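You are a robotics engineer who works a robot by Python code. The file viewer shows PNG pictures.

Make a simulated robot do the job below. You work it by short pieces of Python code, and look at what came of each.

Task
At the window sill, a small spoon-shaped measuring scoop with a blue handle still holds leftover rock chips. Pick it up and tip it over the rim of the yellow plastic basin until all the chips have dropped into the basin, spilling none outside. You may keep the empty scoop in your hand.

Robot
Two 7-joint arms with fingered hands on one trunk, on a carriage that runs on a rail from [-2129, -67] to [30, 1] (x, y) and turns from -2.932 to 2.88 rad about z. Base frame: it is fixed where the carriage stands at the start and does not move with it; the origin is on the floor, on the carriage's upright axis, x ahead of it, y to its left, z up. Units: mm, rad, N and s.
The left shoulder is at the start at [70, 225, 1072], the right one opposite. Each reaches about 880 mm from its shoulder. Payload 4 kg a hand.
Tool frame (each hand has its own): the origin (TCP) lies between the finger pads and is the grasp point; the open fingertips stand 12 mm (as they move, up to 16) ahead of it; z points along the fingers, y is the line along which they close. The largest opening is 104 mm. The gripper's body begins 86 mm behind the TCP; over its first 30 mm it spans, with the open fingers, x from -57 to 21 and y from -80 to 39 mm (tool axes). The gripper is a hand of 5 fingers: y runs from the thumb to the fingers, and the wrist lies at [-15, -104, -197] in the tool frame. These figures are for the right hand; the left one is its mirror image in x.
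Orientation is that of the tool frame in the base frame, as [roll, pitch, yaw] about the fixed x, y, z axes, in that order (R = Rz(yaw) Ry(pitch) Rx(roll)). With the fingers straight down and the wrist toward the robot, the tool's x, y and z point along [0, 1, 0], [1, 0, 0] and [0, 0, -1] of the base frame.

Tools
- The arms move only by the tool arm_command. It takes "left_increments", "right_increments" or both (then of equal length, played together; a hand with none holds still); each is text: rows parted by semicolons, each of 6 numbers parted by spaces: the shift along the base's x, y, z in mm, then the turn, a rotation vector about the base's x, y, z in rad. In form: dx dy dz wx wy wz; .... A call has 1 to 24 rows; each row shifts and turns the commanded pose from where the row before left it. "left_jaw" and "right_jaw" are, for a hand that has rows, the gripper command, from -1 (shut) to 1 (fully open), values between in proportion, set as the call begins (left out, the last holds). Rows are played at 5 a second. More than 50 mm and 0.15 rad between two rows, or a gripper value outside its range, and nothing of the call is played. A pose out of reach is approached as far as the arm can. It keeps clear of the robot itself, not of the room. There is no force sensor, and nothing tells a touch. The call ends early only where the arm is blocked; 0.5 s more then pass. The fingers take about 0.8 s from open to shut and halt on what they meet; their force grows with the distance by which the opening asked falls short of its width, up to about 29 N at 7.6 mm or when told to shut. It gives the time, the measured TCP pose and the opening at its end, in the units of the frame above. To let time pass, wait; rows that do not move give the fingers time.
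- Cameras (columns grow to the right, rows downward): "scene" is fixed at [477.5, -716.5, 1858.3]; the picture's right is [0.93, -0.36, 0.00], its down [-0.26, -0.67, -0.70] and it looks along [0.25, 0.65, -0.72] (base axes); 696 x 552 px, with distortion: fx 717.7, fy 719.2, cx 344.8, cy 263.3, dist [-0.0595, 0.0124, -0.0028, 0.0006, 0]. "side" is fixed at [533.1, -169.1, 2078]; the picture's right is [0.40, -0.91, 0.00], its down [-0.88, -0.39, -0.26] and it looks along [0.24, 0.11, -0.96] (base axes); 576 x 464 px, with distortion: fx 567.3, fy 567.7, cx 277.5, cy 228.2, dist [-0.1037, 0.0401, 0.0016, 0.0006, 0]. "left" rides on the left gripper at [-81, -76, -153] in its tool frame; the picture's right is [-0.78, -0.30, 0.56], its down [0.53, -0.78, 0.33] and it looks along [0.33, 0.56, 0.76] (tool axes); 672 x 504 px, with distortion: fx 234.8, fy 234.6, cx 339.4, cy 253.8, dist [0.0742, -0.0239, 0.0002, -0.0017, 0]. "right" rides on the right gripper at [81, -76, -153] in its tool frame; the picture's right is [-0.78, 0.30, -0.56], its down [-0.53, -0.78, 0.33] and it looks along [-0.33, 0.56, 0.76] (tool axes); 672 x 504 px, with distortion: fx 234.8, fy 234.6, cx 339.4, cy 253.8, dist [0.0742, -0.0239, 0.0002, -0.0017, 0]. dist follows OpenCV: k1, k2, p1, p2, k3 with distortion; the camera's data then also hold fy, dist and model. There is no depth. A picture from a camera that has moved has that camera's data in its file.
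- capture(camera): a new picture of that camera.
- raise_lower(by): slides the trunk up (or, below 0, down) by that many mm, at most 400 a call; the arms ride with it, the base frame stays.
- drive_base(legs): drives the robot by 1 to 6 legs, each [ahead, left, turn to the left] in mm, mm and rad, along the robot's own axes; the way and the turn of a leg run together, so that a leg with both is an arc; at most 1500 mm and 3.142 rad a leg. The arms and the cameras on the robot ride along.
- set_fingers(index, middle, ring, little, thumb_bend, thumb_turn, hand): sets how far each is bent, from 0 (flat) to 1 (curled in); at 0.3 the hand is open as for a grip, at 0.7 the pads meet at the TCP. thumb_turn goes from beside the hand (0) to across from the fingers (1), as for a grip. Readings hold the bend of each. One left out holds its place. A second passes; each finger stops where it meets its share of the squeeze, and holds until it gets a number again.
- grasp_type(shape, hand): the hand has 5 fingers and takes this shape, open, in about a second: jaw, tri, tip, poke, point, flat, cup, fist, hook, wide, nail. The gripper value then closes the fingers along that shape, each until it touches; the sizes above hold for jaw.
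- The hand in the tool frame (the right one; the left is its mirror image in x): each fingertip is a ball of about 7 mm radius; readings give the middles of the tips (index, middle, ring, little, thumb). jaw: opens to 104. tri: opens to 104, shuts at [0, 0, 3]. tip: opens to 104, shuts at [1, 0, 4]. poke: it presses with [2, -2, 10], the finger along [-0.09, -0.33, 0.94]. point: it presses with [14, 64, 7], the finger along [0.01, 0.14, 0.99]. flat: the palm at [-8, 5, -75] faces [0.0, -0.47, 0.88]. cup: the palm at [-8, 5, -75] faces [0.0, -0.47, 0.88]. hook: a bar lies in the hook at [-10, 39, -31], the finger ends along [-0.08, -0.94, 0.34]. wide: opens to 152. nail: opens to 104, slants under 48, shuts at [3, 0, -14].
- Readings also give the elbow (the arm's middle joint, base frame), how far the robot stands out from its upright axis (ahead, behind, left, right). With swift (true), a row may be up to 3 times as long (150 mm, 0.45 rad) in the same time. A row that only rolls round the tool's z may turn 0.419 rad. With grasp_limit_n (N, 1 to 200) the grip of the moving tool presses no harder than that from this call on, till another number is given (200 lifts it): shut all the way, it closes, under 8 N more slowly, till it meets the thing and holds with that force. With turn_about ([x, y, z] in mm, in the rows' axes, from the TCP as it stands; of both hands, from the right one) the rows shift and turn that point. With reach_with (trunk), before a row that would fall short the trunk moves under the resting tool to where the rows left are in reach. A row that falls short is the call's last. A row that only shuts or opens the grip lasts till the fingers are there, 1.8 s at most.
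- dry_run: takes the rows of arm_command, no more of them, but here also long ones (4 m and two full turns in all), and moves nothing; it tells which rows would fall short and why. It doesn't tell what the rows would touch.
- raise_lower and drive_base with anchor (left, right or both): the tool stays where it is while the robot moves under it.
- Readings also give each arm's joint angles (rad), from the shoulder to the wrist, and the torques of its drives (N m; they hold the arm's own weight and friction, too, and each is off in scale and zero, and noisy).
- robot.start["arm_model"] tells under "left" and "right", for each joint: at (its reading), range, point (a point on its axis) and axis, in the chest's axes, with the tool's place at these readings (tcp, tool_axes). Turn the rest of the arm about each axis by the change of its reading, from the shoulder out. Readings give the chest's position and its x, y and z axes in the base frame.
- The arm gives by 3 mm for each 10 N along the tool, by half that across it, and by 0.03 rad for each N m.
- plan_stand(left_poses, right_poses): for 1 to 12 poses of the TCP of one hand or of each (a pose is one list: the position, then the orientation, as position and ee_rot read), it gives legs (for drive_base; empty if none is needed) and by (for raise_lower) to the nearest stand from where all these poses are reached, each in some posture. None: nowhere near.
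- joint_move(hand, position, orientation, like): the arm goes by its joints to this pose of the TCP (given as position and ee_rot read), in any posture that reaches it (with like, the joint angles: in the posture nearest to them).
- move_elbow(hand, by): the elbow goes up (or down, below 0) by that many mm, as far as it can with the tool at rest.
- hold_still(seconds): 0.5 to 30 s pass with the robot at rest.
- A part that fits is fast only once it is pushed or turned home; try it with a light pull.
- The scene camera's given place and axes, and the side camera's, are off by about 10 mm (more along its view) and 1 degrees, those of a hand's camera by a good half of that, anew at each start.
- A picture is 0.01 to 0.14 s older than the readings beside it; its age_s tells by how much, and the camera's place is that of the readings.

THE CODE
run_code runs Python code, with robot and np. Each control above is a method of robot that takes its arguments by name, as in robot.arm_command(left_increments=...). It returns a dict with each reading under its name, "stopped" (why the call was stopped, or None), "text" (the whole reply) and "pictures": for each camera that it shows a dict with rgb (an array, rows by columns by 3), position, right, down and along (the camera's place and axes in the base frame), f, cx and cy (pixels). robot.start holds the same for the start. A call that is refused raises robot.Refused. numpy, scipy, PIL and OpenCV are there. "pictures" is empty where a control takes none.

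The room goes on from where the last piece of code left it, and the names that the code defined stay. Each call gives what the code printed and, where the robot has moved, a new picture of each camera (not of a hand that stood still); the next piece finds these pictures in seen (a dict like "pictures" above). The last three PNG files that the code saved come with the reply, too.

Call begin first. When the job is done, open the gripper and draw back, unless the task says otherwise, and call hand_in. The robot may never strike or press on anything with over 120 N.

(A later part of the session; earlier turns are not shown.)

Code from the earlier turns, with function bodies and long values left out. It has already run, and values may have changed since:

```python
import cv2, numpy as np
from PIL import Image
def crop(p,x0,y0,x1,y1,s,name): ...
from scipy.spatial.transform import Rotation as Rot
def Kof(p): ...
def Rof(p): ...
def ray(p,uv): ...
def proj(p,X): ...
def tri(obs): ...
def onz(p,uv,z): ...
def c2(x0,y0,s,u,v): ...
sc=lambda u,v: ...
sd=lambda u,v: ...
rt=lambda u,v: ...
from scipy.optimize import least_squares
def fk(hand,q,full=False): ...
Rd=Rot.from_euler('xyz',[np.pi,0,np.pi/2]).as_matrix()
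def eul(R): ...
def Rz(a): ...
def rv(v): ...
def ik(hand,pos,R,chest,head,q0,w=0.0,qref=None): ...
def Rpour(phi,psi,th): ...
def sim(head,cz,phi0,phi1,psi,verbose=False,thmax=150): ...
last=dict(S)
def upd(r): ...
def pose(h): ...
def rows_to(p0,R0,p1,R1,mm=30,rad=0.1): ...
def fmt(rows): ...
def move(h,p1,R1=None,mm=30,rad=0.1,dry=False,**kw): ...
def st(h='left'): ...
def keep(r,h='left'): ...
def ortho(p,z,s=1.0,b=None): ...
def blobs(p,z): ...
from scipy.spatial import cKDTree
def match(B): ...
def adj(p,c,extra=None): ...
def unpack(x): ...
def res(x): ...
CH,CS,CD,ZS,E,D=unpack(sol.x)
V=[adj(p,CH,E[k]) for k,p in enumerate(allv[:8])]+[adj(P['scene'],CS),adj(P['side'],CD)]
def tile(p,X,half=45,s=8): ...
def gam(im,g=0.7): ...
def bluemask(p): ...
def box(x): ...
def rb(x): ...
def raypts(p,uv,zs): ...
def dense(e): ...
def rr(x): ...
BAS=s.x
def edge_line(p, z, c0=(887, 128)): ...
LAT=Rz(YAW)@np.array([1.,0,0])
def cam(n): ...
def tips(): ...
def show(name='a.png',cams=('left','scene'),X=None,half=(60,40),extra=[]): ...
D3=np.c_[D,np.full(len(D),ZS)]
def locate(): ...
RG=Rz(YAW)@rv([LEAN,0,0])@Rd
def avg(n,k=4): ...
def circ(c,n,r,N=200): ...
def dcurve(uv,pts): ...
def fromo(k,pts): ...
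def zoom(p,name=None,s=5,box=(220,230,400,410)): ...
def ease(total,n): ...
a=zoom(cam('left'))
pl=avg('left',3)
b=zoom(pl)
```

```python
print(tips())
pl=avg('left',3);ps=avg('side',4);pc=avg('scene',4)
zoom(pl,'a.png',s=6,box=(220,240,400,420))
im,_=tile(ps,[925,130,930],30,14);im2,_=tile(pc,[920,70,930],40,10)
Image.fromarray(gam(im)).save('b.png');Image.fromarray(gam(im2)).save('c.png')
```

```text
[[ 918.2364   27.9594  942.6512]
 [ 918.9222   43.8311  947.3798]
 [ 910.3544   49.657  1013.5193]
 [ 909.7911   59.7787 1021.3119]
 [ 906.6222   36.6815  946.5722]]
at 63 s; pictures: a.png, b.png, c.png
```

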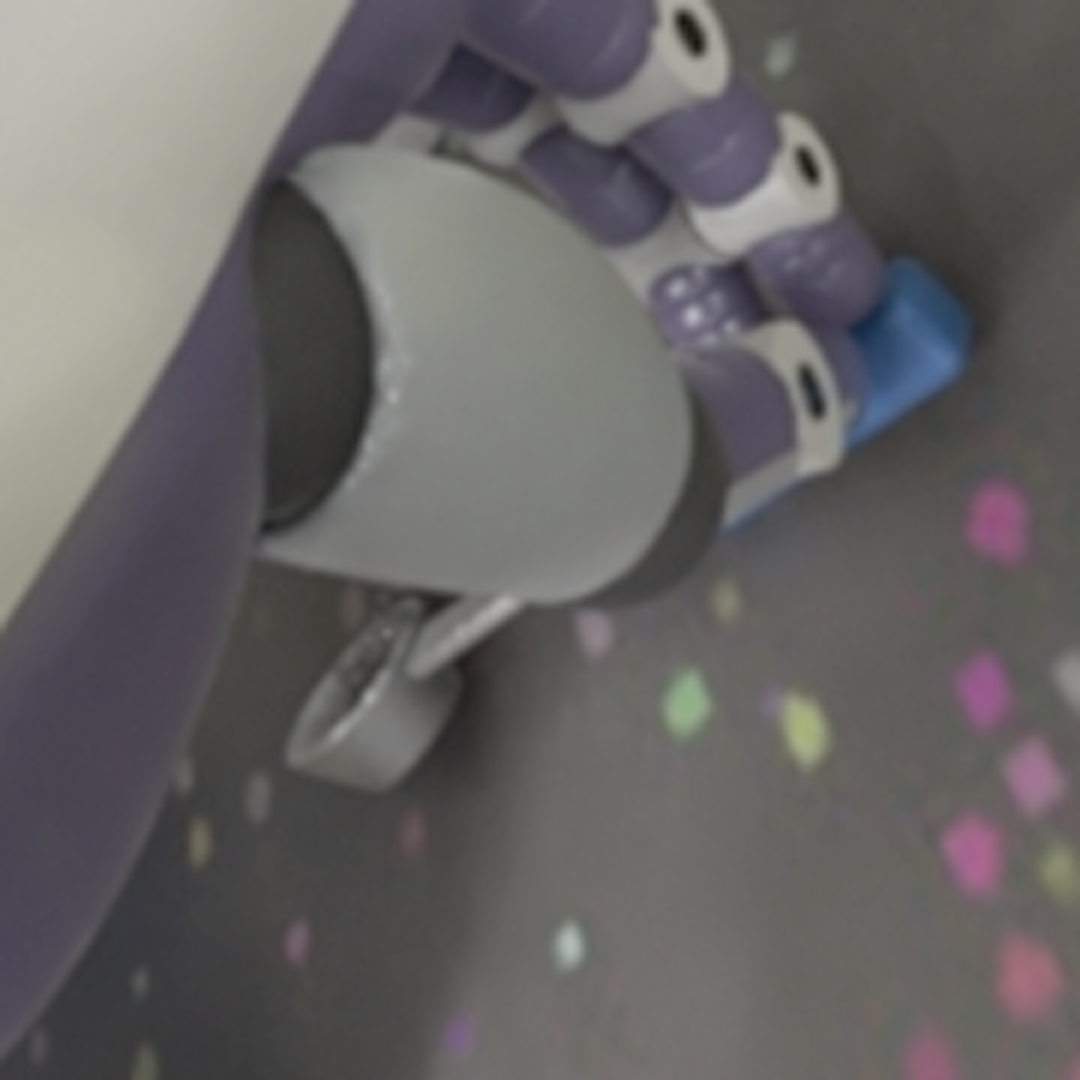

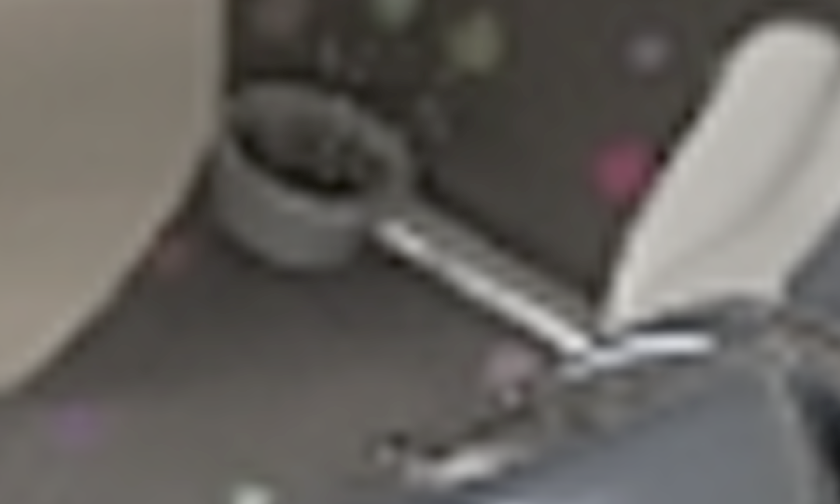

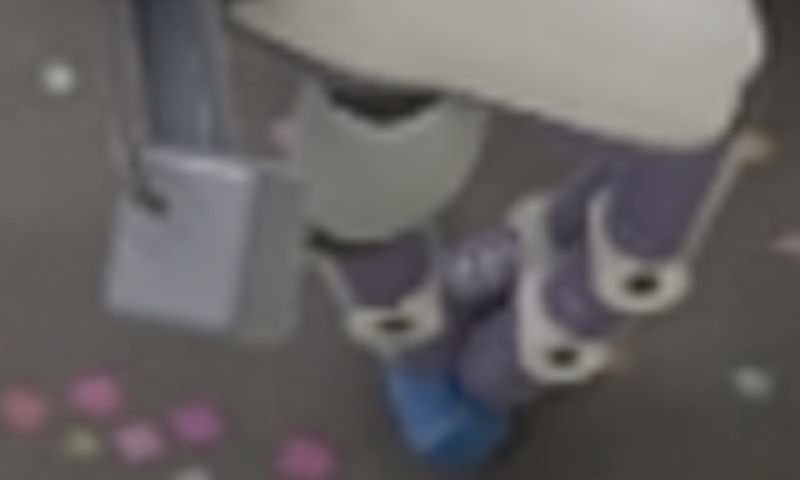

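```python
ps=avg('side',6)
b=(900,1020,80,220)
o0=ortho(V[9],921,6,b);o1=ortho(ps,921,6,b)
Image.fromarray(np.hstack([gam(o0,.55),gam(o1,.55)])).save('a.png')
im,(x0,y0,s)=tile(ps,[925,130,930],30,14)
sp=np.array([(222,130),(250,90),(300,88),(360,115),(400,160),(405,200),(370,215),(310,212),(250,180)])
sp=(sp+.5)/s-.5+[x0,y0]
lp=np.array([c2(220,240,6,u,v) for u,v in [(290,755),(305,710),(340,660),(385,615),(418,610),(410,650),(375,700),(330,750),(305,768)]])
f=lambda x:np.r_[dcurve(proj(pl,circ(x[:3],np.array([x[3],x[4],1.]),16)),lp),dcurve(proj(ps,circ(x[:3],np.array([x[3],x[4],1.]),16)),sp)]
s_=least_squares(f,[935,145,938,0.8,-0.1]);print(s_.x,np.std(s_.fun),np.degrees(np.arctan(s_.x[3:])))
im2,(x0,y0,s)=tile(pc,[920,70,930],40,10)
S2=lambda u,v:(pc,tuple((np.array([u,v])+.5)/s-.5+[x0,y0]));L2=lambda u,v:(pl,c2(220,240,6,u,v))
print('top',tri([S2(450,405),L2(878,322)]))
print('left',tri([S2(415,440),L2(925,365)]))
print('bottom',tri([S2(465,472),L2(972,335)]))
print('right',tri([S2(507,428),L2(915,258)]))
print(last['left_joint torques'])
```

```text
[931.7293 152.6085 936.9361   0.7686  -0.1686] 0.32118487038486465 [37.5474 -9.5696]
top (array([909.3,  29.1, 935.4]), [0.5, 0.5])
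left (array([904.8,  31.3, 925.8]), [0.8, 0.8])
bottom (array([912.8,  30. , 913.2]), [2.0, 2.0])
right (array([916.2,  22. , 932.2]), [1.3, 1.3])
[9.28, 8.43, 7.14, 1.51, -0.33, 0.51, 0.24]
at 63 s; pictures: a.png
```

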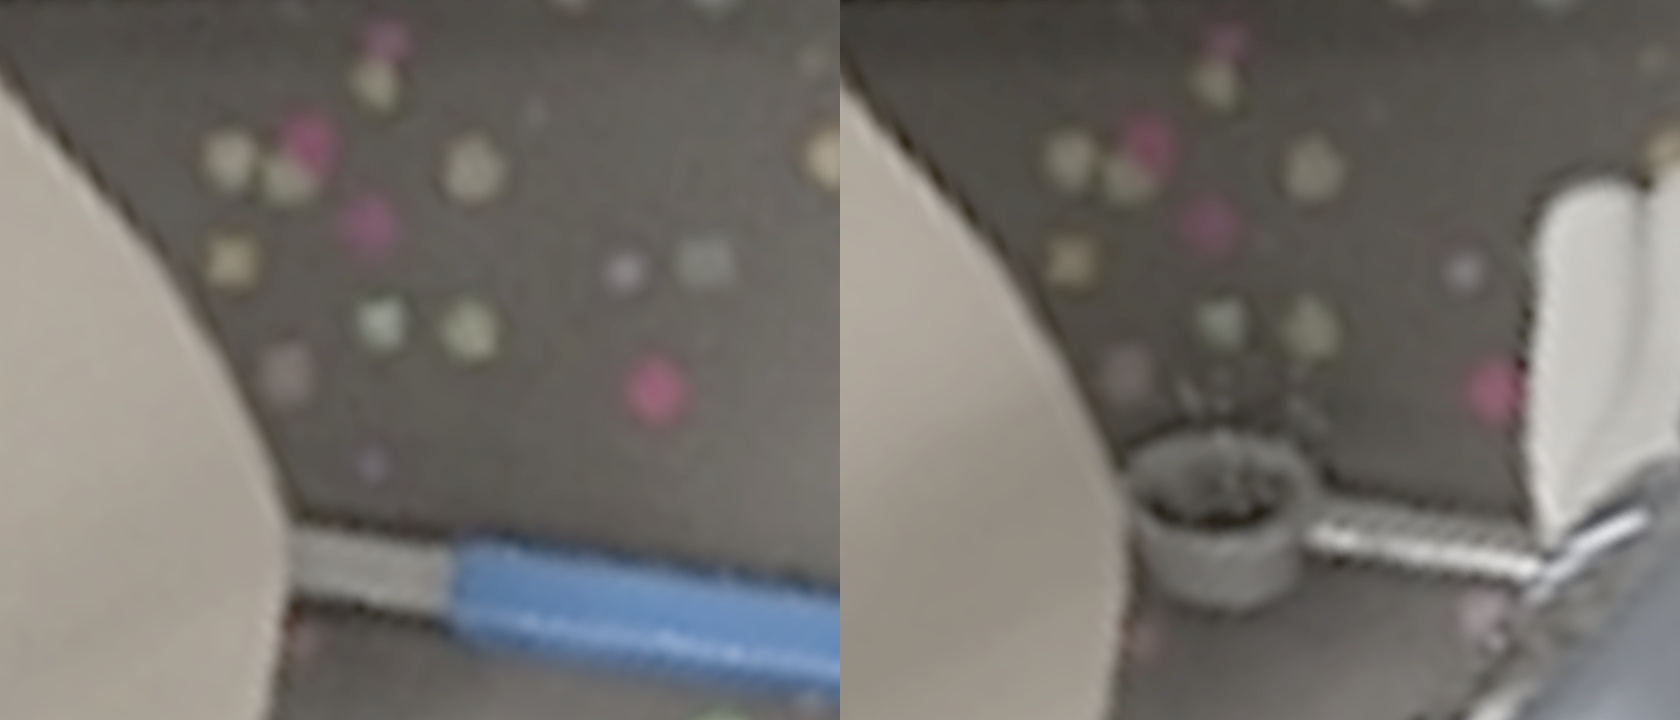

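```python
ims=[]
for k in range(2):
    r=upd(robot.arm_command(left_increments=fmt([np.r_[-LAT*0.5+[0,0,-0.08],0,0,0]]*6)))
    print(last['left_position'],last['left_fingertips'])
    ims.append(zoom(cam('left')))
Image.fromarray(np.hstack(ims)).save('a.png')
```

```text
[910.2, 36.8, 949.0] [[-8.2, 4.9, 4.0], [9.2, 3.3, 3.4], [25.0, -6.2, -62.0], [36.5, -7.0, -67.6], [0.0, -3.9, 1.9]]
[906.7, 37.3, 948.4] [[-9.3, 2.4, 3.6], [8.6, 2.4, 3.2], [24.7, -4.9, -64.3], [37.0, -6.7, -69.0], [-0.2, -3.8, 1.4]]
at 67 s; pictures: scene, left, side, a.png
```

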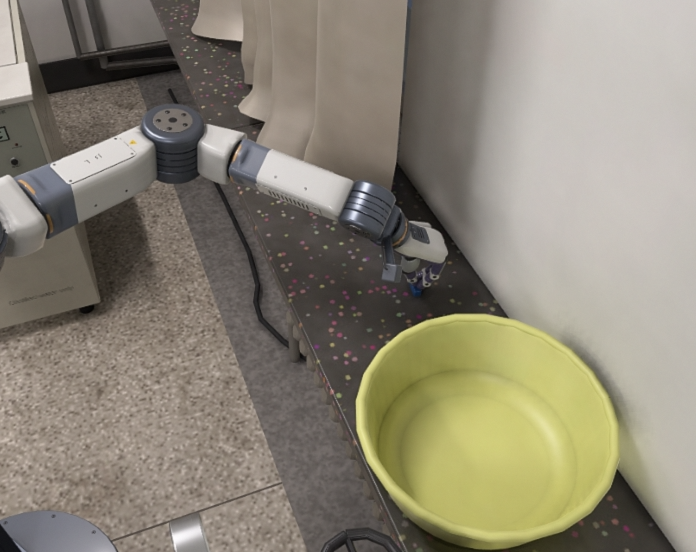

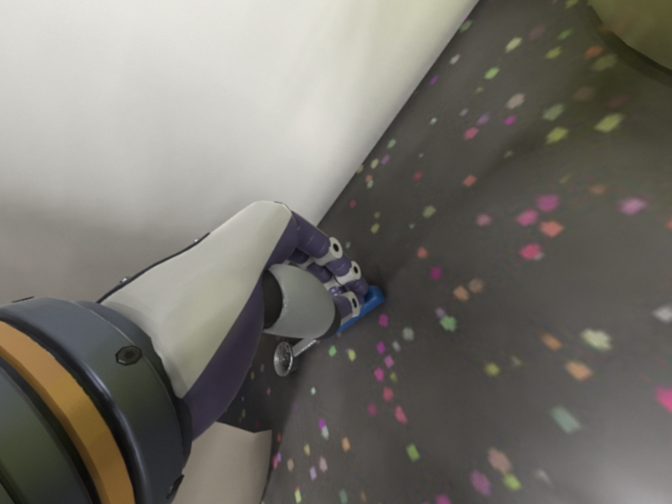

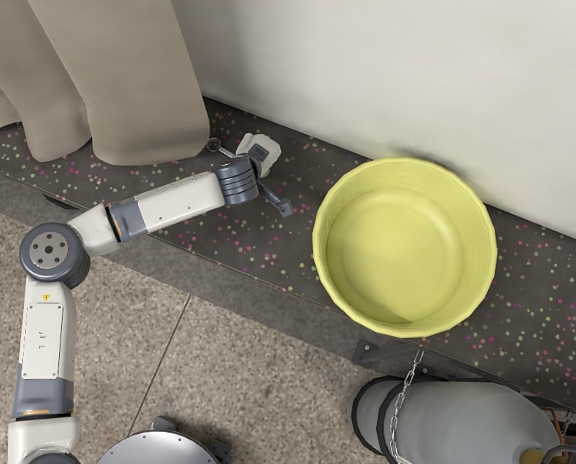

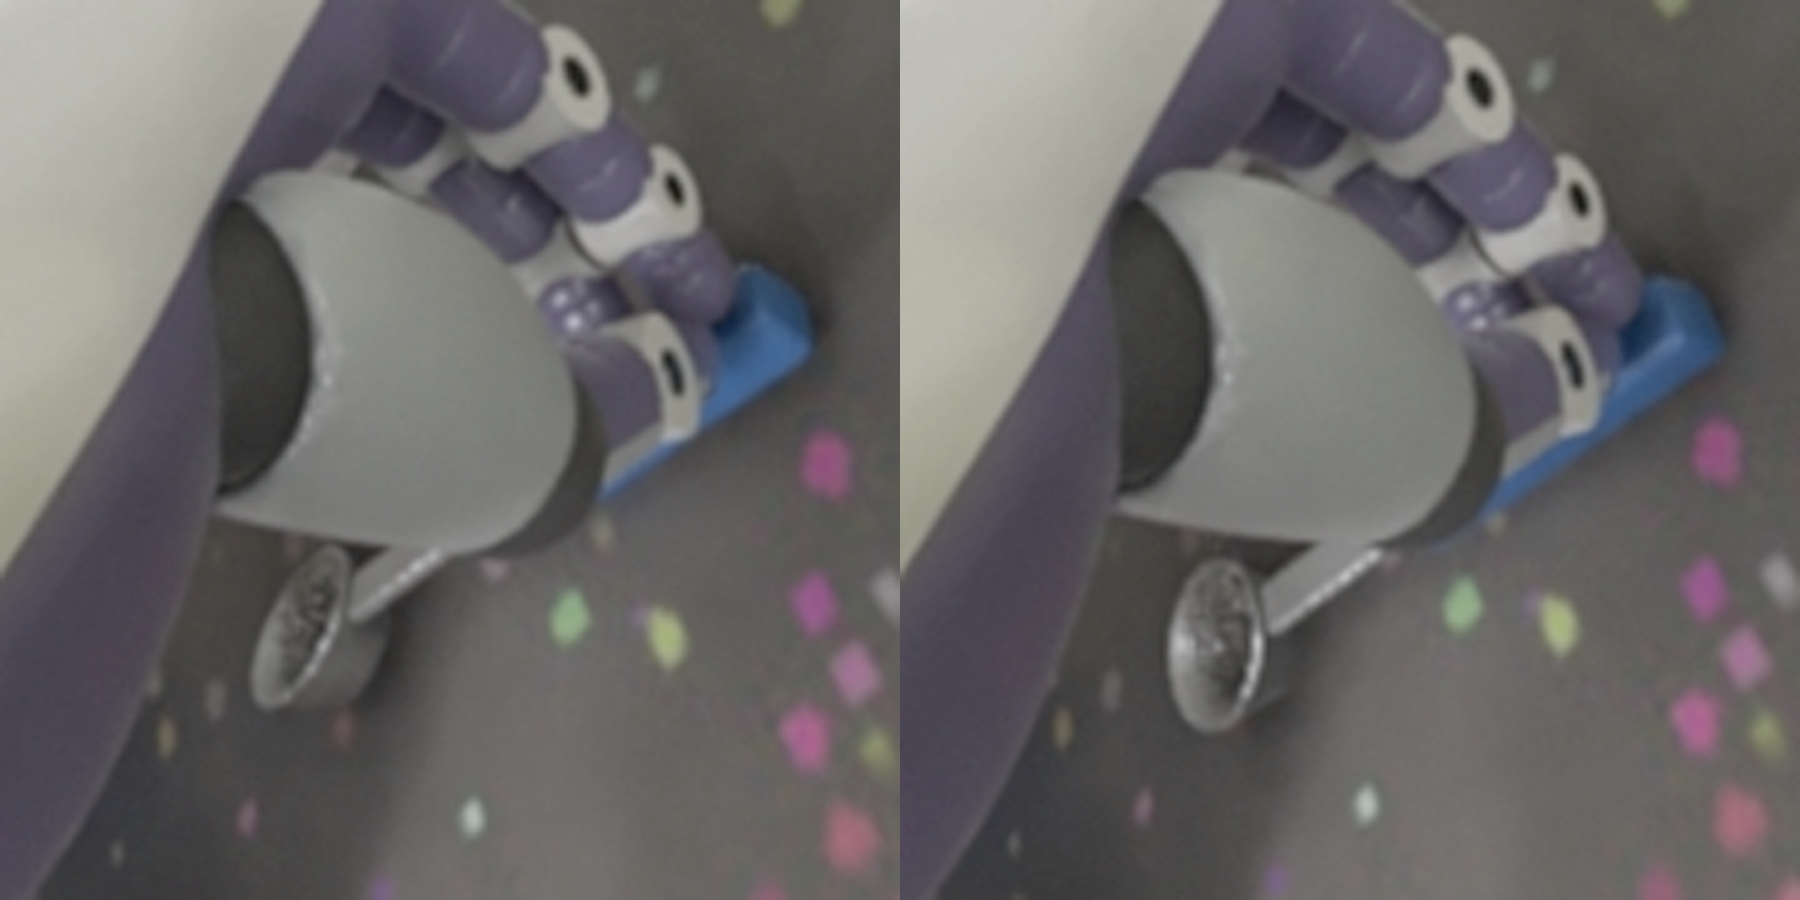

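```python
r=upd(robot.arm_command(left_increments=fmt([np.r_[-LAT*0.3+[0,0,0.3],0,0,0]]*4+[np.r_[0,0,1,0,0,0]]*5+[np.r_[0,0,4,0,0,0]]*4)))
a=zoom(cam('left'));st()
r=upd(robot.arm_command(left_increments='0 0 0 0 0 0',left_jaw=1))
r=move('left',[925,40,990],Rz(0.75)@Rd,mm=12,rad=0.08);st()
pl=avg('left',4);Image.fromarray(a).save('b.png')
im,_=tile(pl,[945,150,925],50,14);Image.fromarray(gam(im,.6)).save('a.png')
```

```text
left position [905.2, 38.2, 968.9]
left ee_rot [-3.136, -0.187, 1.421]
left grip_width 0.0
left joint angles [1.035, 1.489, -1.103, 1.292, 1.004, -1.08, 0.693]
left elbow [554.1, 236.6, 1191.1]
chest [29.2, 0.4, 1206.9] [28.5, -0.5, -0.951] t 70.0
left position [925.1, 39.6, 991.0]
left ee_rot [-3.14, 0.007, 2.325]
left grip_width 102.9
left joint angles [1.243, 1.272, -1.145, 1.033, 0.794, -1.524, 1.442]
left elbow [577.5, 168.4, 1174.6]
chest [29.3, 0.2, 1206.6] [28.5, -0.5, -0.951] t 74.0
at 74 s; pictures: scene, left, side, b.png, a.png
```

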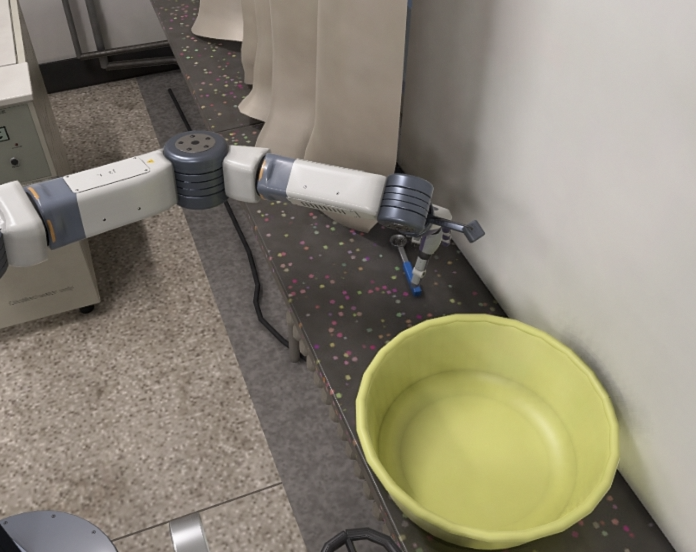

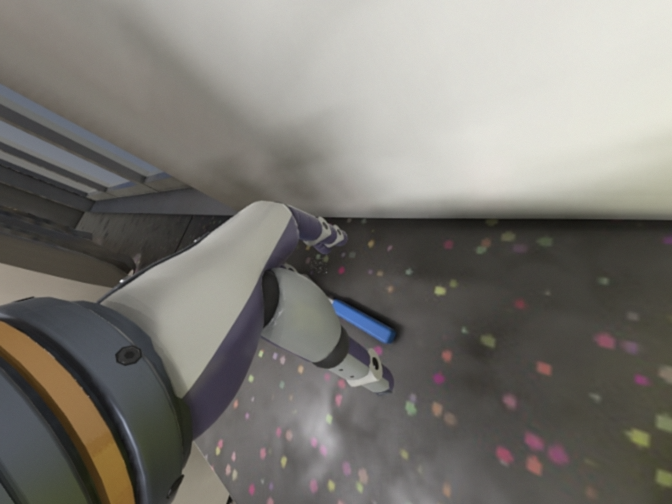

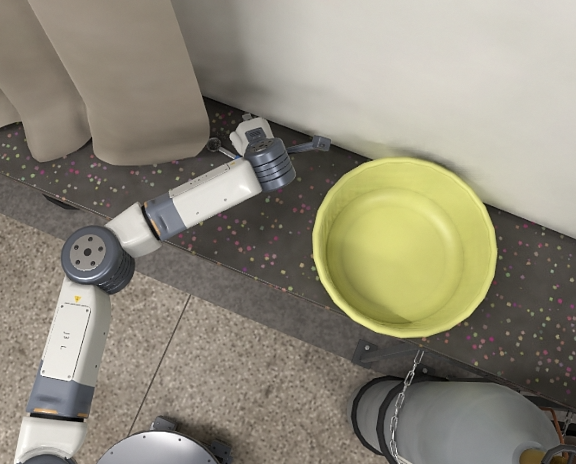

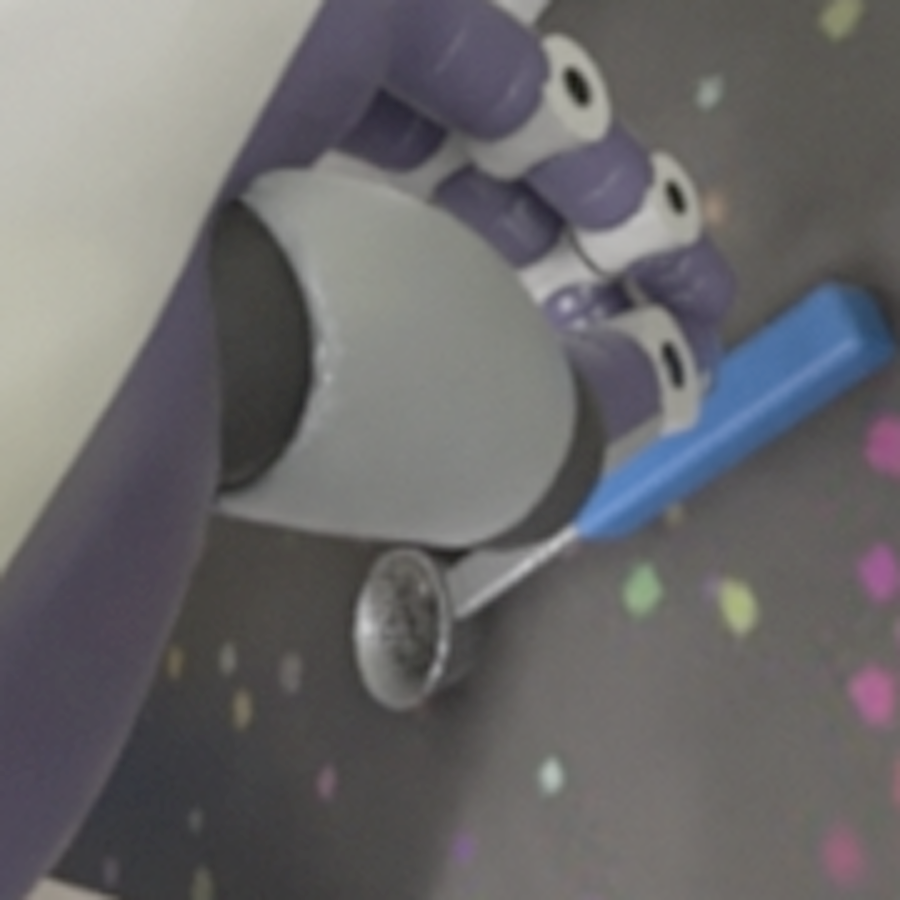

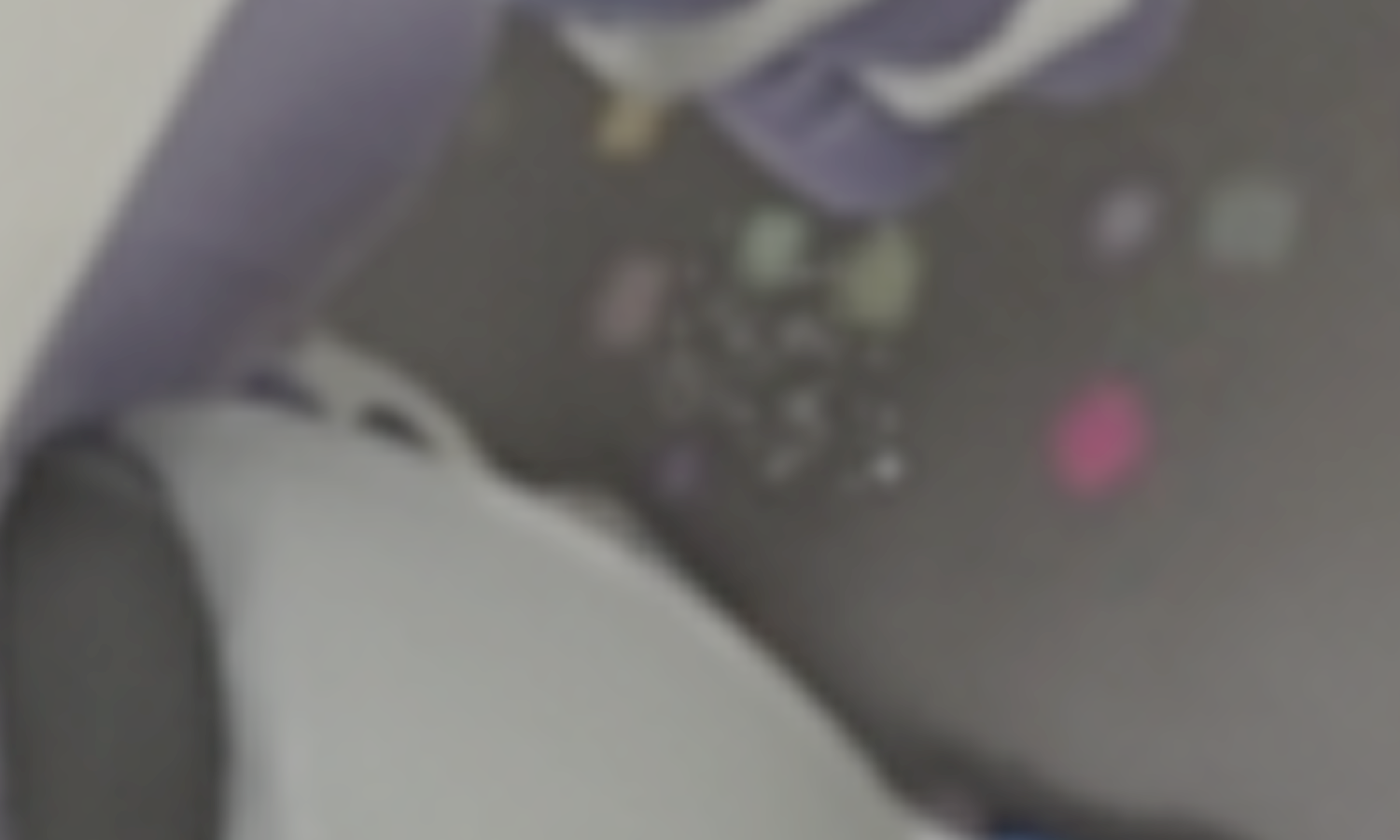

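```python
# hand as spheres in the left tool frame (without fingers): x,y,z,r
HS=[(x,y,z,16) for x in(-8,16,41) for y,z in((25,-72),(5,-90),(-15,-105),(-35,-118))]+[(15,-55,-130,42),(15,-71,-153,45),(15,-104,-197,58),(-81,-80,-160,30),(-50,-78,-158,18),(-5,-35,-75,20),(-2,-35,-45,16)]
HS=np.array(HS,float)
CUR=np.array([[887,122],[835,225],[795,320]],float)
def envd(X):
    X=np.atleast_2d(X);out={}
    out['sill']=np.where(X[:,0]>690,X[:,2]-920.5,np.hypot(690-X[:,0],np.maximum(X[:,2]-920.5,0)))
    out['wall']=1027-0.04*X[:,1]-X[:,0]
    ds=[]
    sh=np.clip((1090-X[:,2])/130,0,1)[:,None]*np.array([-10,45])
    for a,b in zip(CUR[:-1],CUR[1:]):
        Y=X[:,:2]-sh;t=np.clip((Y-a)@(b-a)/((b-a)@(b-a)),0,1);ds.append(np.linalg.norm(Y-a-t[:,None]*(b-a),axis=1))
    out['curt']=np.hypot(np.min(ds,0),np.maximum(950-X[:,2],0))
    rr_=np.linalg.norm(X[:,:2]-BAS[:2],axis=1)
    Rz_=np.interp(X[:,2],[920,1040],[150,176])
    out['basin']=np.hypot(np.maximum(np.abs(rr_-Rz_+5)-5,0),np.maximum(X[:,2]-1042,0))
    return out
def chest(): return np.array(last['chest position'],float),last['robot x, y, heading'][2]
def clear(p,R,q=None,fing=None):
    S_=HS if fing is None else np.vstack([HS,fing])
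    X=S_[:,:3]@R.T+p;r=S_[:,3]
    if q is not None:
        ch,hd=chest();pts=fk('left',q,True)[2]@Rz(hd).T+ch
        X=np.vstack([X,[pts[3]+(pts[5]-pts[3])*t for t in np.linspace(0,.85,8)]]);r=np.r_[r,65,[46]*7]
    return {k:round(float((v-r).min()),0) for k,v in envd(X).items()}
def check(p,R,fing=None,q0=None):
    ch,hd=chest();q,e=ik('left',p,R,ch,hd,np.array(last['left_joint angles']) if q0 is None else q0)
    return q,round(e,1),clear(np.array(p,float),R,q,fing)
print(check(*pose('left')))
print(check([909.5,86.5,934.8],RG))
CAMP=np.array([-81,-76,-153.]);CAMR=np.array([[-0.78,-0.30,0.56],[0.53,-0.78,0.33],[0.33,0.56,0.76]])
FIST=np.array([(x,y,z,14) for x in(-14,15,42) for y,z in((28,-55),(20,-28),(0,-26))]+[(0,-25,-28,14)],float)
rng=np.random.default_rng(0);T=np.array([955,150,922.]);cands=[]
for i in range(60000):
    R=rv(rng.normal(0,0.6,3)*[1,1,0])@Rz(rng.uniform(-.5,1.8))@Rd
    c=T+rng.uniform([-120,-180,50],[60,60,170]);p=c-R@CAMP
    v=CAMR@(R.T@(T-c))
    if v[2]<=0: continue
    u=v[:2]/v[2]
    if not(0.1<u[0]<1.05 and abs(u[1])<0.75): continue
    d=np.linalg.norm(T-c);sc_=((c-T)[2]/d)**.5/d*(d/v[2])**1.5
    if min(clear(p,R,None,FIST).values())>18: cands.append((sc_*235,p,R,c,u))
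cands.sort(key=lambda a:-a[0]);n=0
for s_,p,R,c,u in cands[:60]:
    q,e,cl=check(p,R,FIST)
    if e<1 and min(cl.values())>15: print(round(s_,2),p.round(),np.round(eul(R),2),c.round(),u.round(2),q.round(2),cl);n+=1
    if n>7:break
```

```text
(array([ 1.2391,  1.2779, -1.1452,  1.0406,  0.7972, -1.5253,  1.4477]), np.float64(0.0), {'sill': 100.0, 'wall': 60.0, 'curt': 38.0, 'basin': 93.0})
(array([ 1.0752,  1.5648, -1.3084,  1.2705,  1.0783, -0.9008,  0.6918]), np.float64(0.0), {'sill': 42.0, 'wall': 68.0, 'curt': 8.0, 'basin': 86.0})
2.16 [791. 157. 951.] [ 2.83 -0.29 -3.13] [ 906.   39. 1045.] [ 1.03 -0.51] [ 1.77  1.29 -2.22  1.09  1.24 -1.99  2.1 ] {'sill': 35.0, 'wall': 88.0, 'curt': 31.0, 'basin': 74.0}
2.12 [799. 135. 933.] [ 3.   -0.09 -2.94] [ 910.   59. 1066.] [ 1.02 -0.31] [ 1.42  1.35 -1.68  1.09  1.21 -1.99  2.38] {'sill': 23.0, 'wall': 83.0, 'curt': 44.0, 'basin': 86.0}
2.04 [807.  90. 956.] [ 3.11 -0.45 -2.93] [ 959.   41. 1056.] [ 0.76 -0.69] [ 1.62  0.98 -2.37  0.41  1.85 -1.99  1.86] {'sill': 39.0, 'wall': 33.0, 'curt': 33.0, 'basin': 94.0}
2.01 [791. 130. 971.] [ 3.07 -0.38 -3.12] [ 922.   46. 1078.] [ 0.93 -0.58] [ 1.86  1.28 -2.22  0.98  1.42 -1.99  1.99] {'sill': 55.0, 'wall': 70.0, 'curt': 31.0, 'basin': 114.0}
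1.99 [768. 179. 929.] [-3.1  -0.07  2.87] [ 839.   87. 1078.] [ 1.04 -0.66] [ 1.11  1.72 -1.41  1.57  1.16 -1.66  2.13] {'sill': 19.0, 'wall': 156.0, 'curt': 33.0, 'basin': 176.0}
1.97 [801. 124. 935.] [ 3.   -0.27 -3.04] [ 927.   40. 1049.] [ 0.82 -0.55] [ 1.51  1.25 -1.84  0.93  1.28 -1.99  2.13] {'sill': 22.0, 'wall': 67.0, 'curt': 36.0, 'basin': 77.0}
1.93 [797. 170. 941.] [ 2.84 -0.08  3.1 ] [ 883.   48. 1057.] [ 1.02 -0.31] [ 1.3   1.44 -1.6   1.3   0.96 -1.99  2.24] {'sill': 26.0, 'wall': 112.0, 'curt': 31.0, 'basin': 89.0}
1.84 [794. 112. 935.] [ 3.12 -0.3   3.14] [ 916.   31. 1055.] [ 0.7  -0.71] [ 1.39  1.32 -1.6   1.03  1.24 -1.99  2.07] {'sill': 21.0, 'wall': 78.0, 'curt': 43.0, 'basin': 89.0}
at 74 s; pictures: none, as the robot has not moved
```

```python
def safe_move(p1,R1=None,fing=None,mm=20,rad=0.1,minc=8,ignore=(),**kw):
    p0,R0=pose('left');R1=R0 if R1 is None else R1;p1=np.array(p1,float)
    w=Rot.from_matrix(R1@R0.T).as_rotvec();n=max(2,int(max(np.linalg.norm(p1-p0)/25,np.linalg.norm(w)/.15))+1)
    q=np.array(last['left_joint angles']);worst={};em=0
    for s in np.linspace(0,1,n+1)[1:]:
        q,e,c=check(p0+(p1-p0)*s,rv(w*s)@R0,fing,q);em=max(em,e)
        for k,v in c.items(): worst[k]=min(worst.get(k,1e9),v)
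    if em>2 or min(v for k,v in worst.items() if k not in ignore)<minc:
        raise RuntimeError('unsafe %s ik %s'%(worst,em))
    return move('left',p1,R1,mm=mm,rad=rad,**kw)
r=safe_move([830,40,1010],Rz(0.9)@Rd)
r=upd(robot.grasp_type(shape='fist',hand='left'))
Rv=Rot.from_euler('xyz',[3.08,-0.15,3.0]).as_matrix()
r=safe_move([805,100,990],Rv,FIST)
r=safe_move([805,135,955],Rv,FIST);st()
pl=avg('left',6)
im,_=tile(pl,[945,150,925],70,10);Image.fromarray(gam(im,.6)).save('a.png')
Image.fromarray(gam(ortho(pl,921.5,9,(895,1000,100,200)),.6)).save('b.png')
```

```text
left position [803.2, 136.0, 954.0]
left ee_rot [3.073, -0.149, 3.002]
left grip_width 0.2
left joint angles [1.447, 1.45, -1.642, 1.264, 1.103, -1.897, 2.1]
left elbow [560.6, 222.7, 1207.3]
chest [28.9, 0.5, 1213.2] [28.5, -0.5, -0.951] t 80.2
at 80 s; pictures: scene, left, side, a.png, b.png
```

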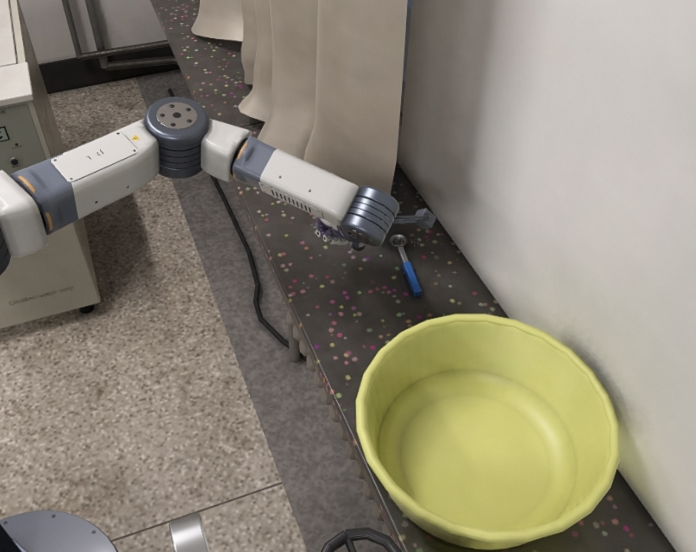

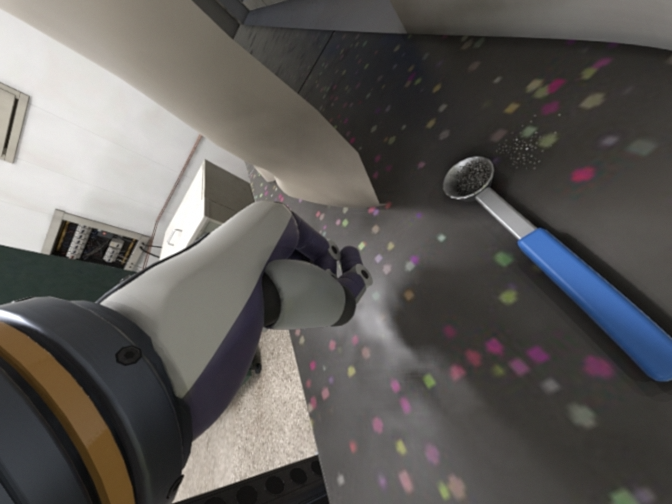

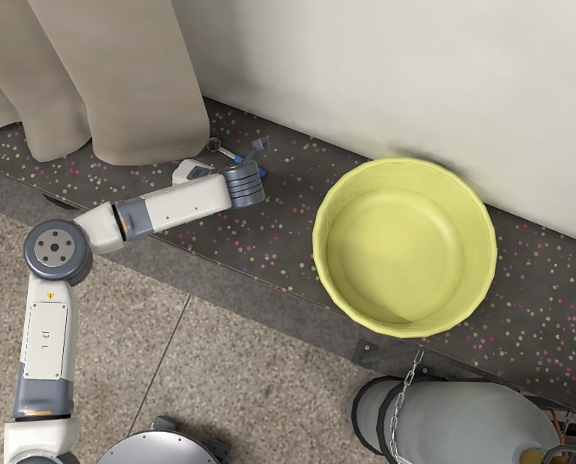

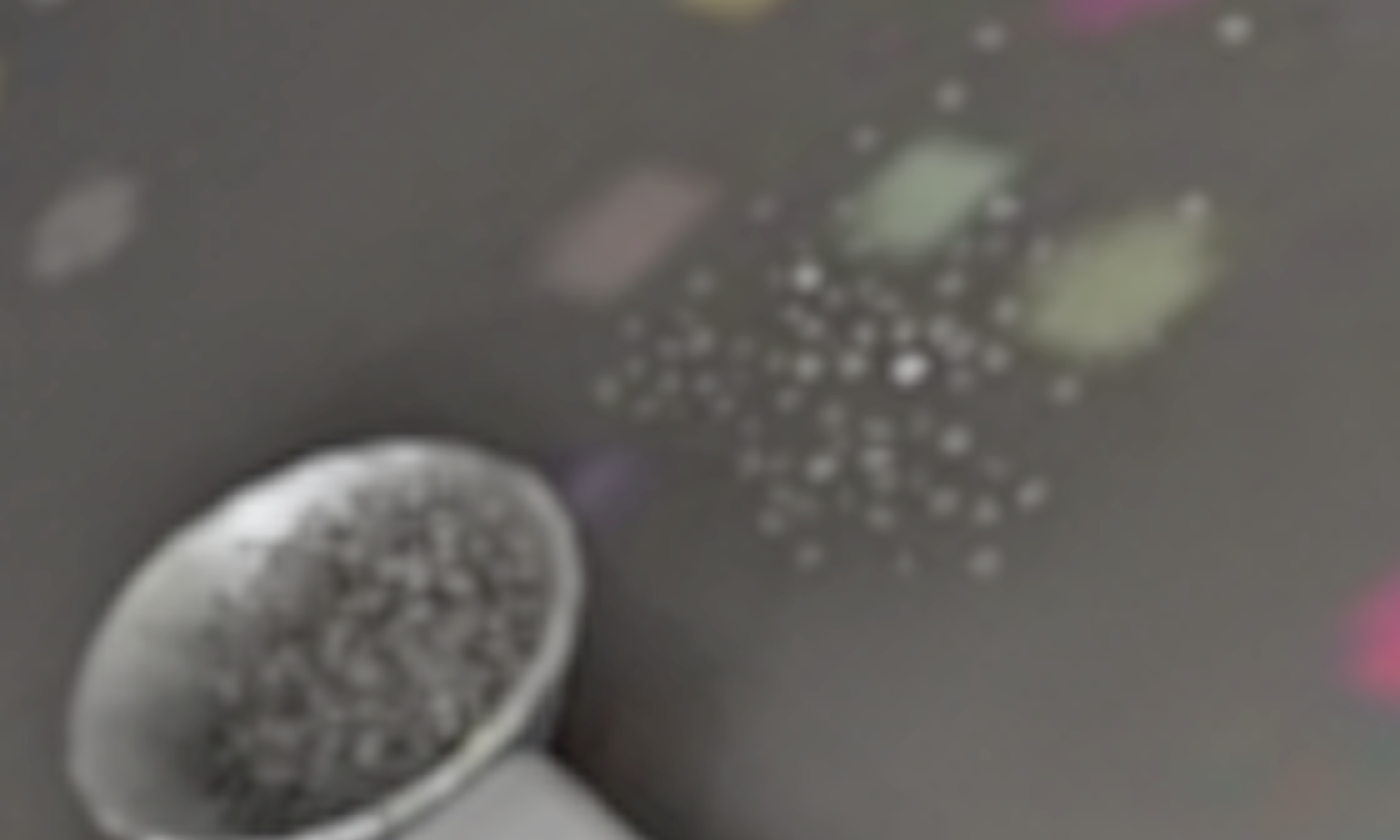

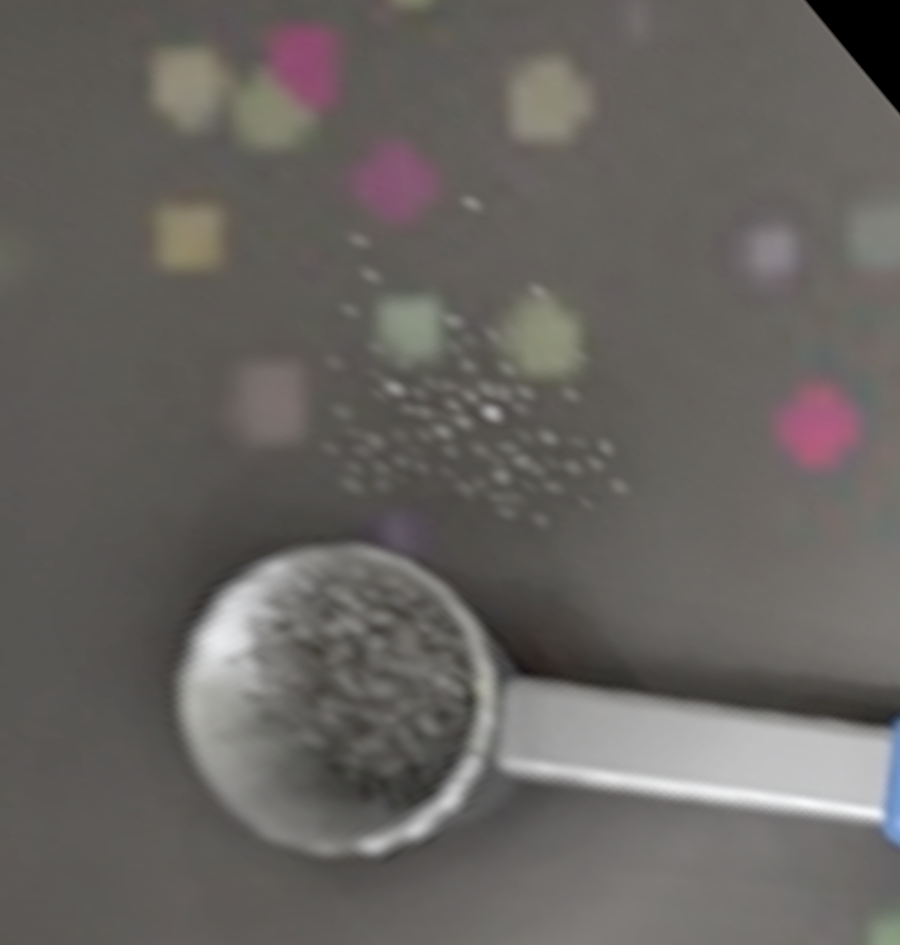

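```python
spill0=pl
W=[pl,avg('scene',4)]
r=safe_move([800,70,945],Rot.from_euler('xyz',[3.08,-0.15,2.6]).as_matrix(),FIST);W.append(avg('left',3))
r=safe_move([835,40,945],Rz(0.45)@Rd,FIST);W.append(avg('left',3));W.append(avg('side',4))
r=safe_move([880,-5,965],Rz(0.35)@Rd,FIST);W.append(avg('left',3))
ims=[gam(tile(p,[911,58,928],h,420//h)[0]) for p,h in zip([W[2],W[3],W[5],W[0]],(105,84,70,105))]
Image.fromarray(np.vstack([np.hstack(ims[:2]),np.hstack(ims[2:])])).save('a.png')
```

```text
at 84 s; pictures: scene, left, side, a.png
```

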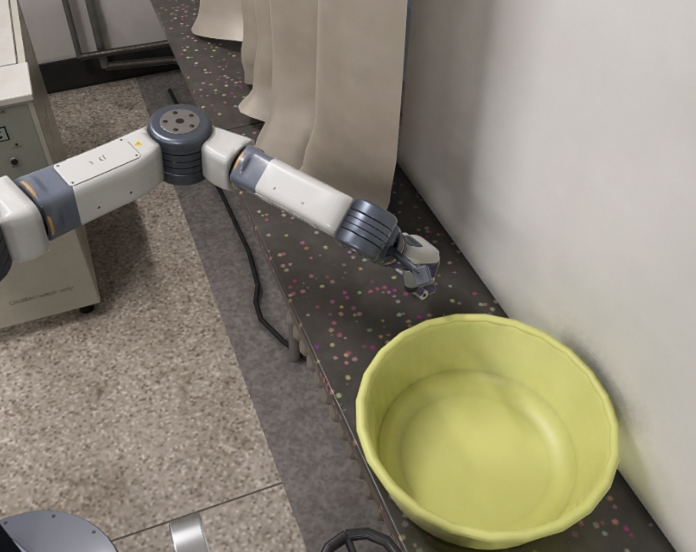

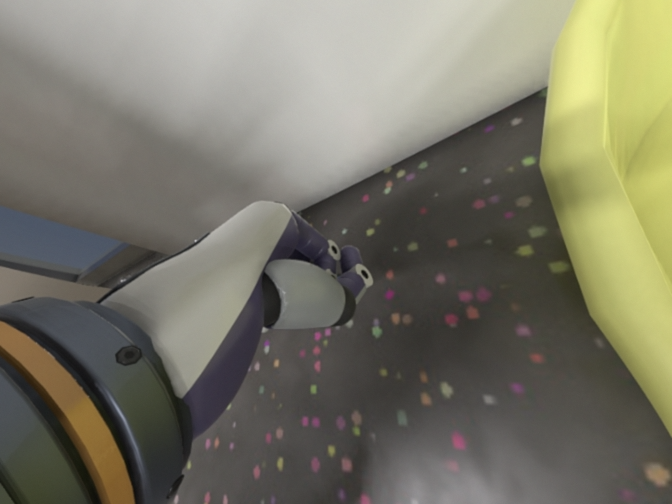

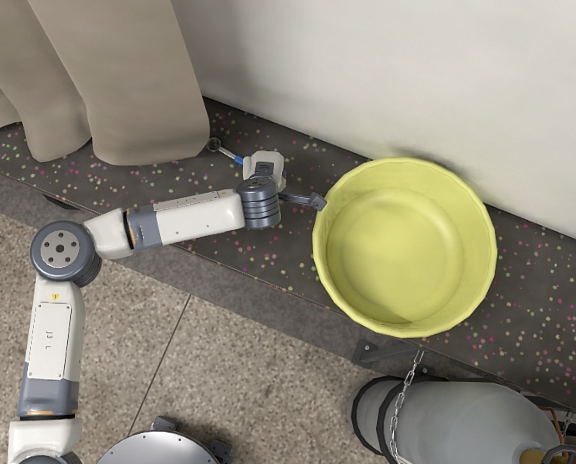

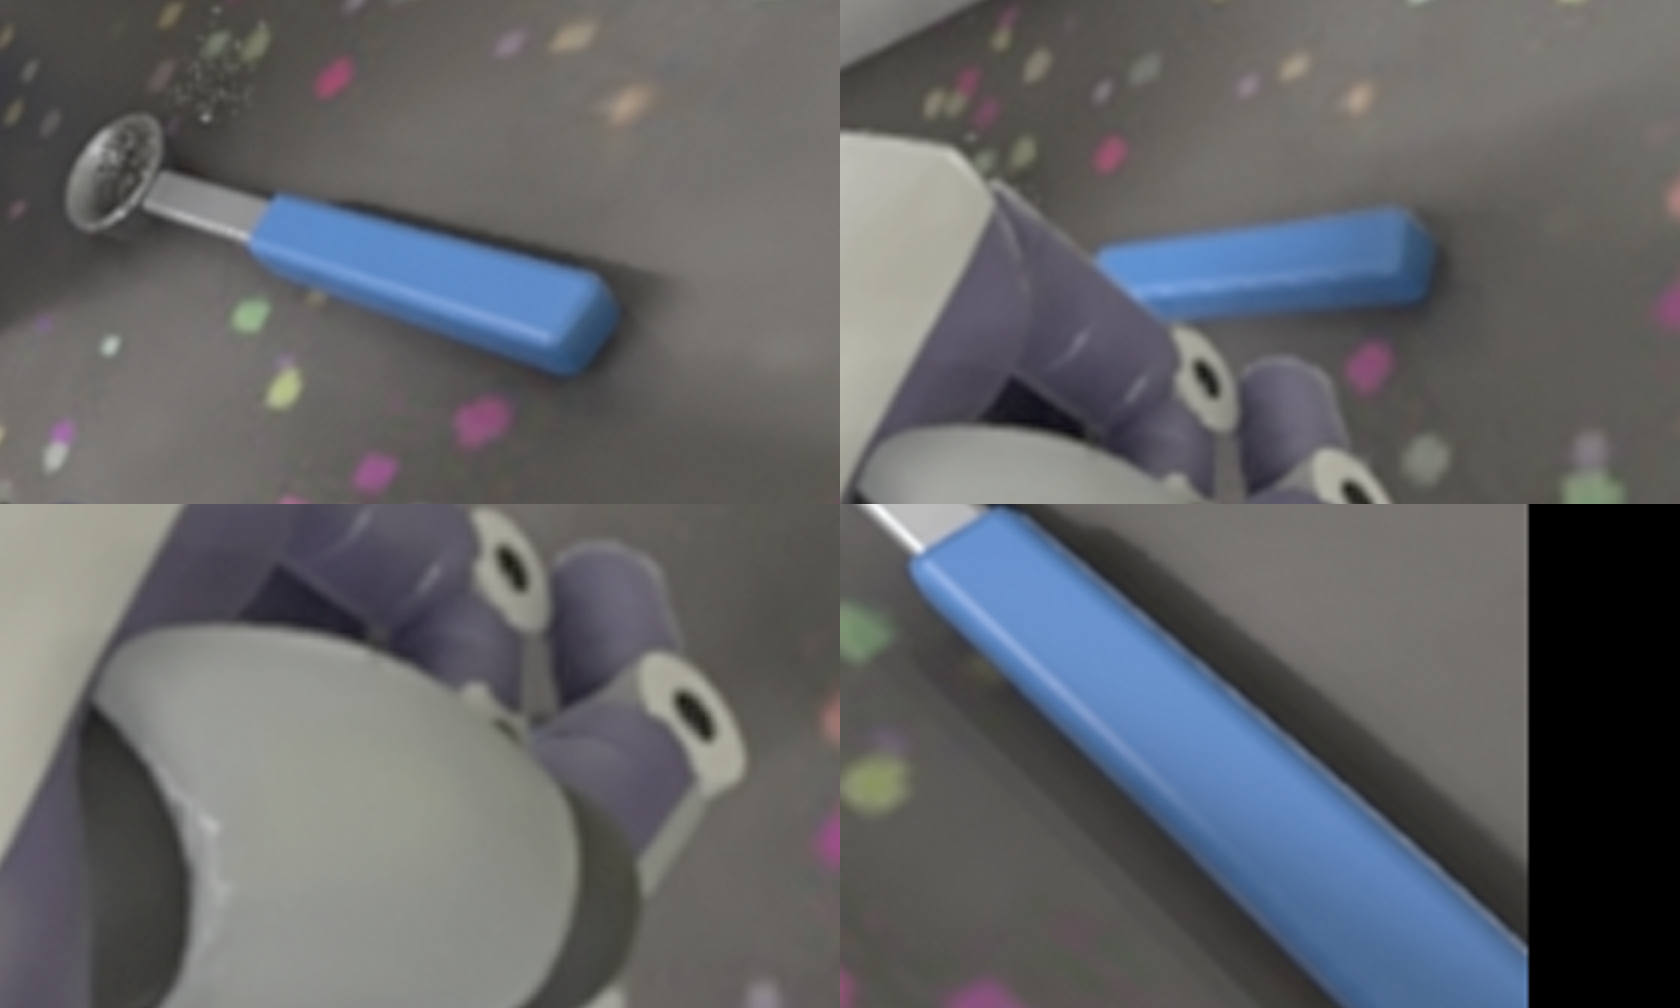

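```python
def refine(p,verbose=True):
    B=blobs(p,ZS);d,i=cKDTree(D).query(B[:,:2]);m=d<3.5
    f=lambda e:np.r_[(proj(adj(p,np.zeros(6),e),D3[i[m]])-B[m,2:4]).ravel(),e[:3]*.3,e[3:]*100]
    s=least_squares(f,np.zeros(6),loss='soft_l1',f_scale=.5,x_scale=[1,1,1,.004,.004,.004])
    if verbose: print('refine',m.sum(),np.std(s.fun).round(2),s.x)
    return adj(p,np.zeros(6),s.x)
Wr=[refine(W[0]),W[1],refine(W[2]),refine(W[3]),W[4]];spill0=Wr[0]
def bluecont(p,step=8,th=35):
    b=cv2.resize(bluemask(p),None,fx=4,fy=4,interpolation=cv2.INTER_CUBIC)
    im=p['rgb'].astype(np.float32);g=cv2.resize(im[...,1]-im[...,0],None,fx=4,fy=4)
    cs,_=cv2.findContours(((b>th)&(g>8)).astype(np.uint8),cv2.RETR_EXTERNAL,cv2.CHAIN_APPROX_NONE)
    u=(proj(p,[911,58,928])[0]+.5)*4
    c=max(cs,key=lambda c:cv2.pointPolygonTest(c,(float(u[0]),float(u[1])),True))[:,0].astype(float)
    c=((c+.5)/4-.5)[::step];return c[(c[:,0]<p['rgb'].shape[1]-3)]
C=[bluecont(p) for p in Wr]
C[3]=C[3][C[3][:,0]>proj(Wr[3],[913,70,928])[0,0]]
sph=np.array([[np.cos(a)*np.cos(b),np.sin(a)*np.cos(b),np.sin(b)] for a in np.linspace(0,2*np.pi,12,endpoint=False) for b in np.linspace(-np.pi/2,np.pi/2,7)])
def rbox(x):
    cx,cy,cz,yaw,L,Wd,H,pit,rol,rho=x
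    c=np.array([[a*(Wd/2-rho),b*(L/2-rho),d*(H/2-rho)] for a in(-1,1) for b in(-1,1) for d in(-1,1)])
    c=(c[:,None]+sph[None]*rho).reshape(-1,3)
    return c@(Rz(yaw)@rv([pit,0,0])@rv([0,rol,0])).T+[cx,cy,cz]
def rb(x,use=(0,1,2,3,4)):
    o=[]
    for k in use:
        h=cv2.convexHull(proj(Wr[k],rbox(x)).astype(np.float32));w=1 if k in(1,4) else .6
        o+=[w*cv2.pointPolygonTest(h,(float(a),float(b)),True) for a,b in C[k]]
    return np.array(o+[x[8]*30,(x[9]-2)*1])
stp=[.2,.2,.2,.004,.2,.2,.2,.004,.01,.1]
sb=least_squares(rb,[911,58,928,-0.11,72,13,12,0.03,0,2],x_scale=stp,loss='soft_l1',f_scale=.4,jac=lambda x:np.array([(rb(x+d)-rb(x-d))/(2*d.sum()) for d in np.diag(stp)]).T)
print(sb.x,np.std(sb.fun),rbox(sb.x)[:,2].min(),rbox(sb.x)[:,2].max())
```

```text
refine 35 0.46 [ 1.2271  1.0662  1.6345 -0.0033 -0.0009 -0.0005]
refine 45 0.23 [ 0.9586  1.4036  0.5872 -0.0011 -0.0022 -0.0003]
refine 54 0.31 [ 0.2395 -0.3963 -0.0048 -0.      0.0008  0.002 ]
[908.8629  61.6086 927.5607  -0.1264  74.8156  14.6013  13.2162   0.025   -0.0716   3.3448] 0.4606690138800233 919.83725092923 935.2841915832477
at 84 s; pictures: none, as the robot has not moved
```

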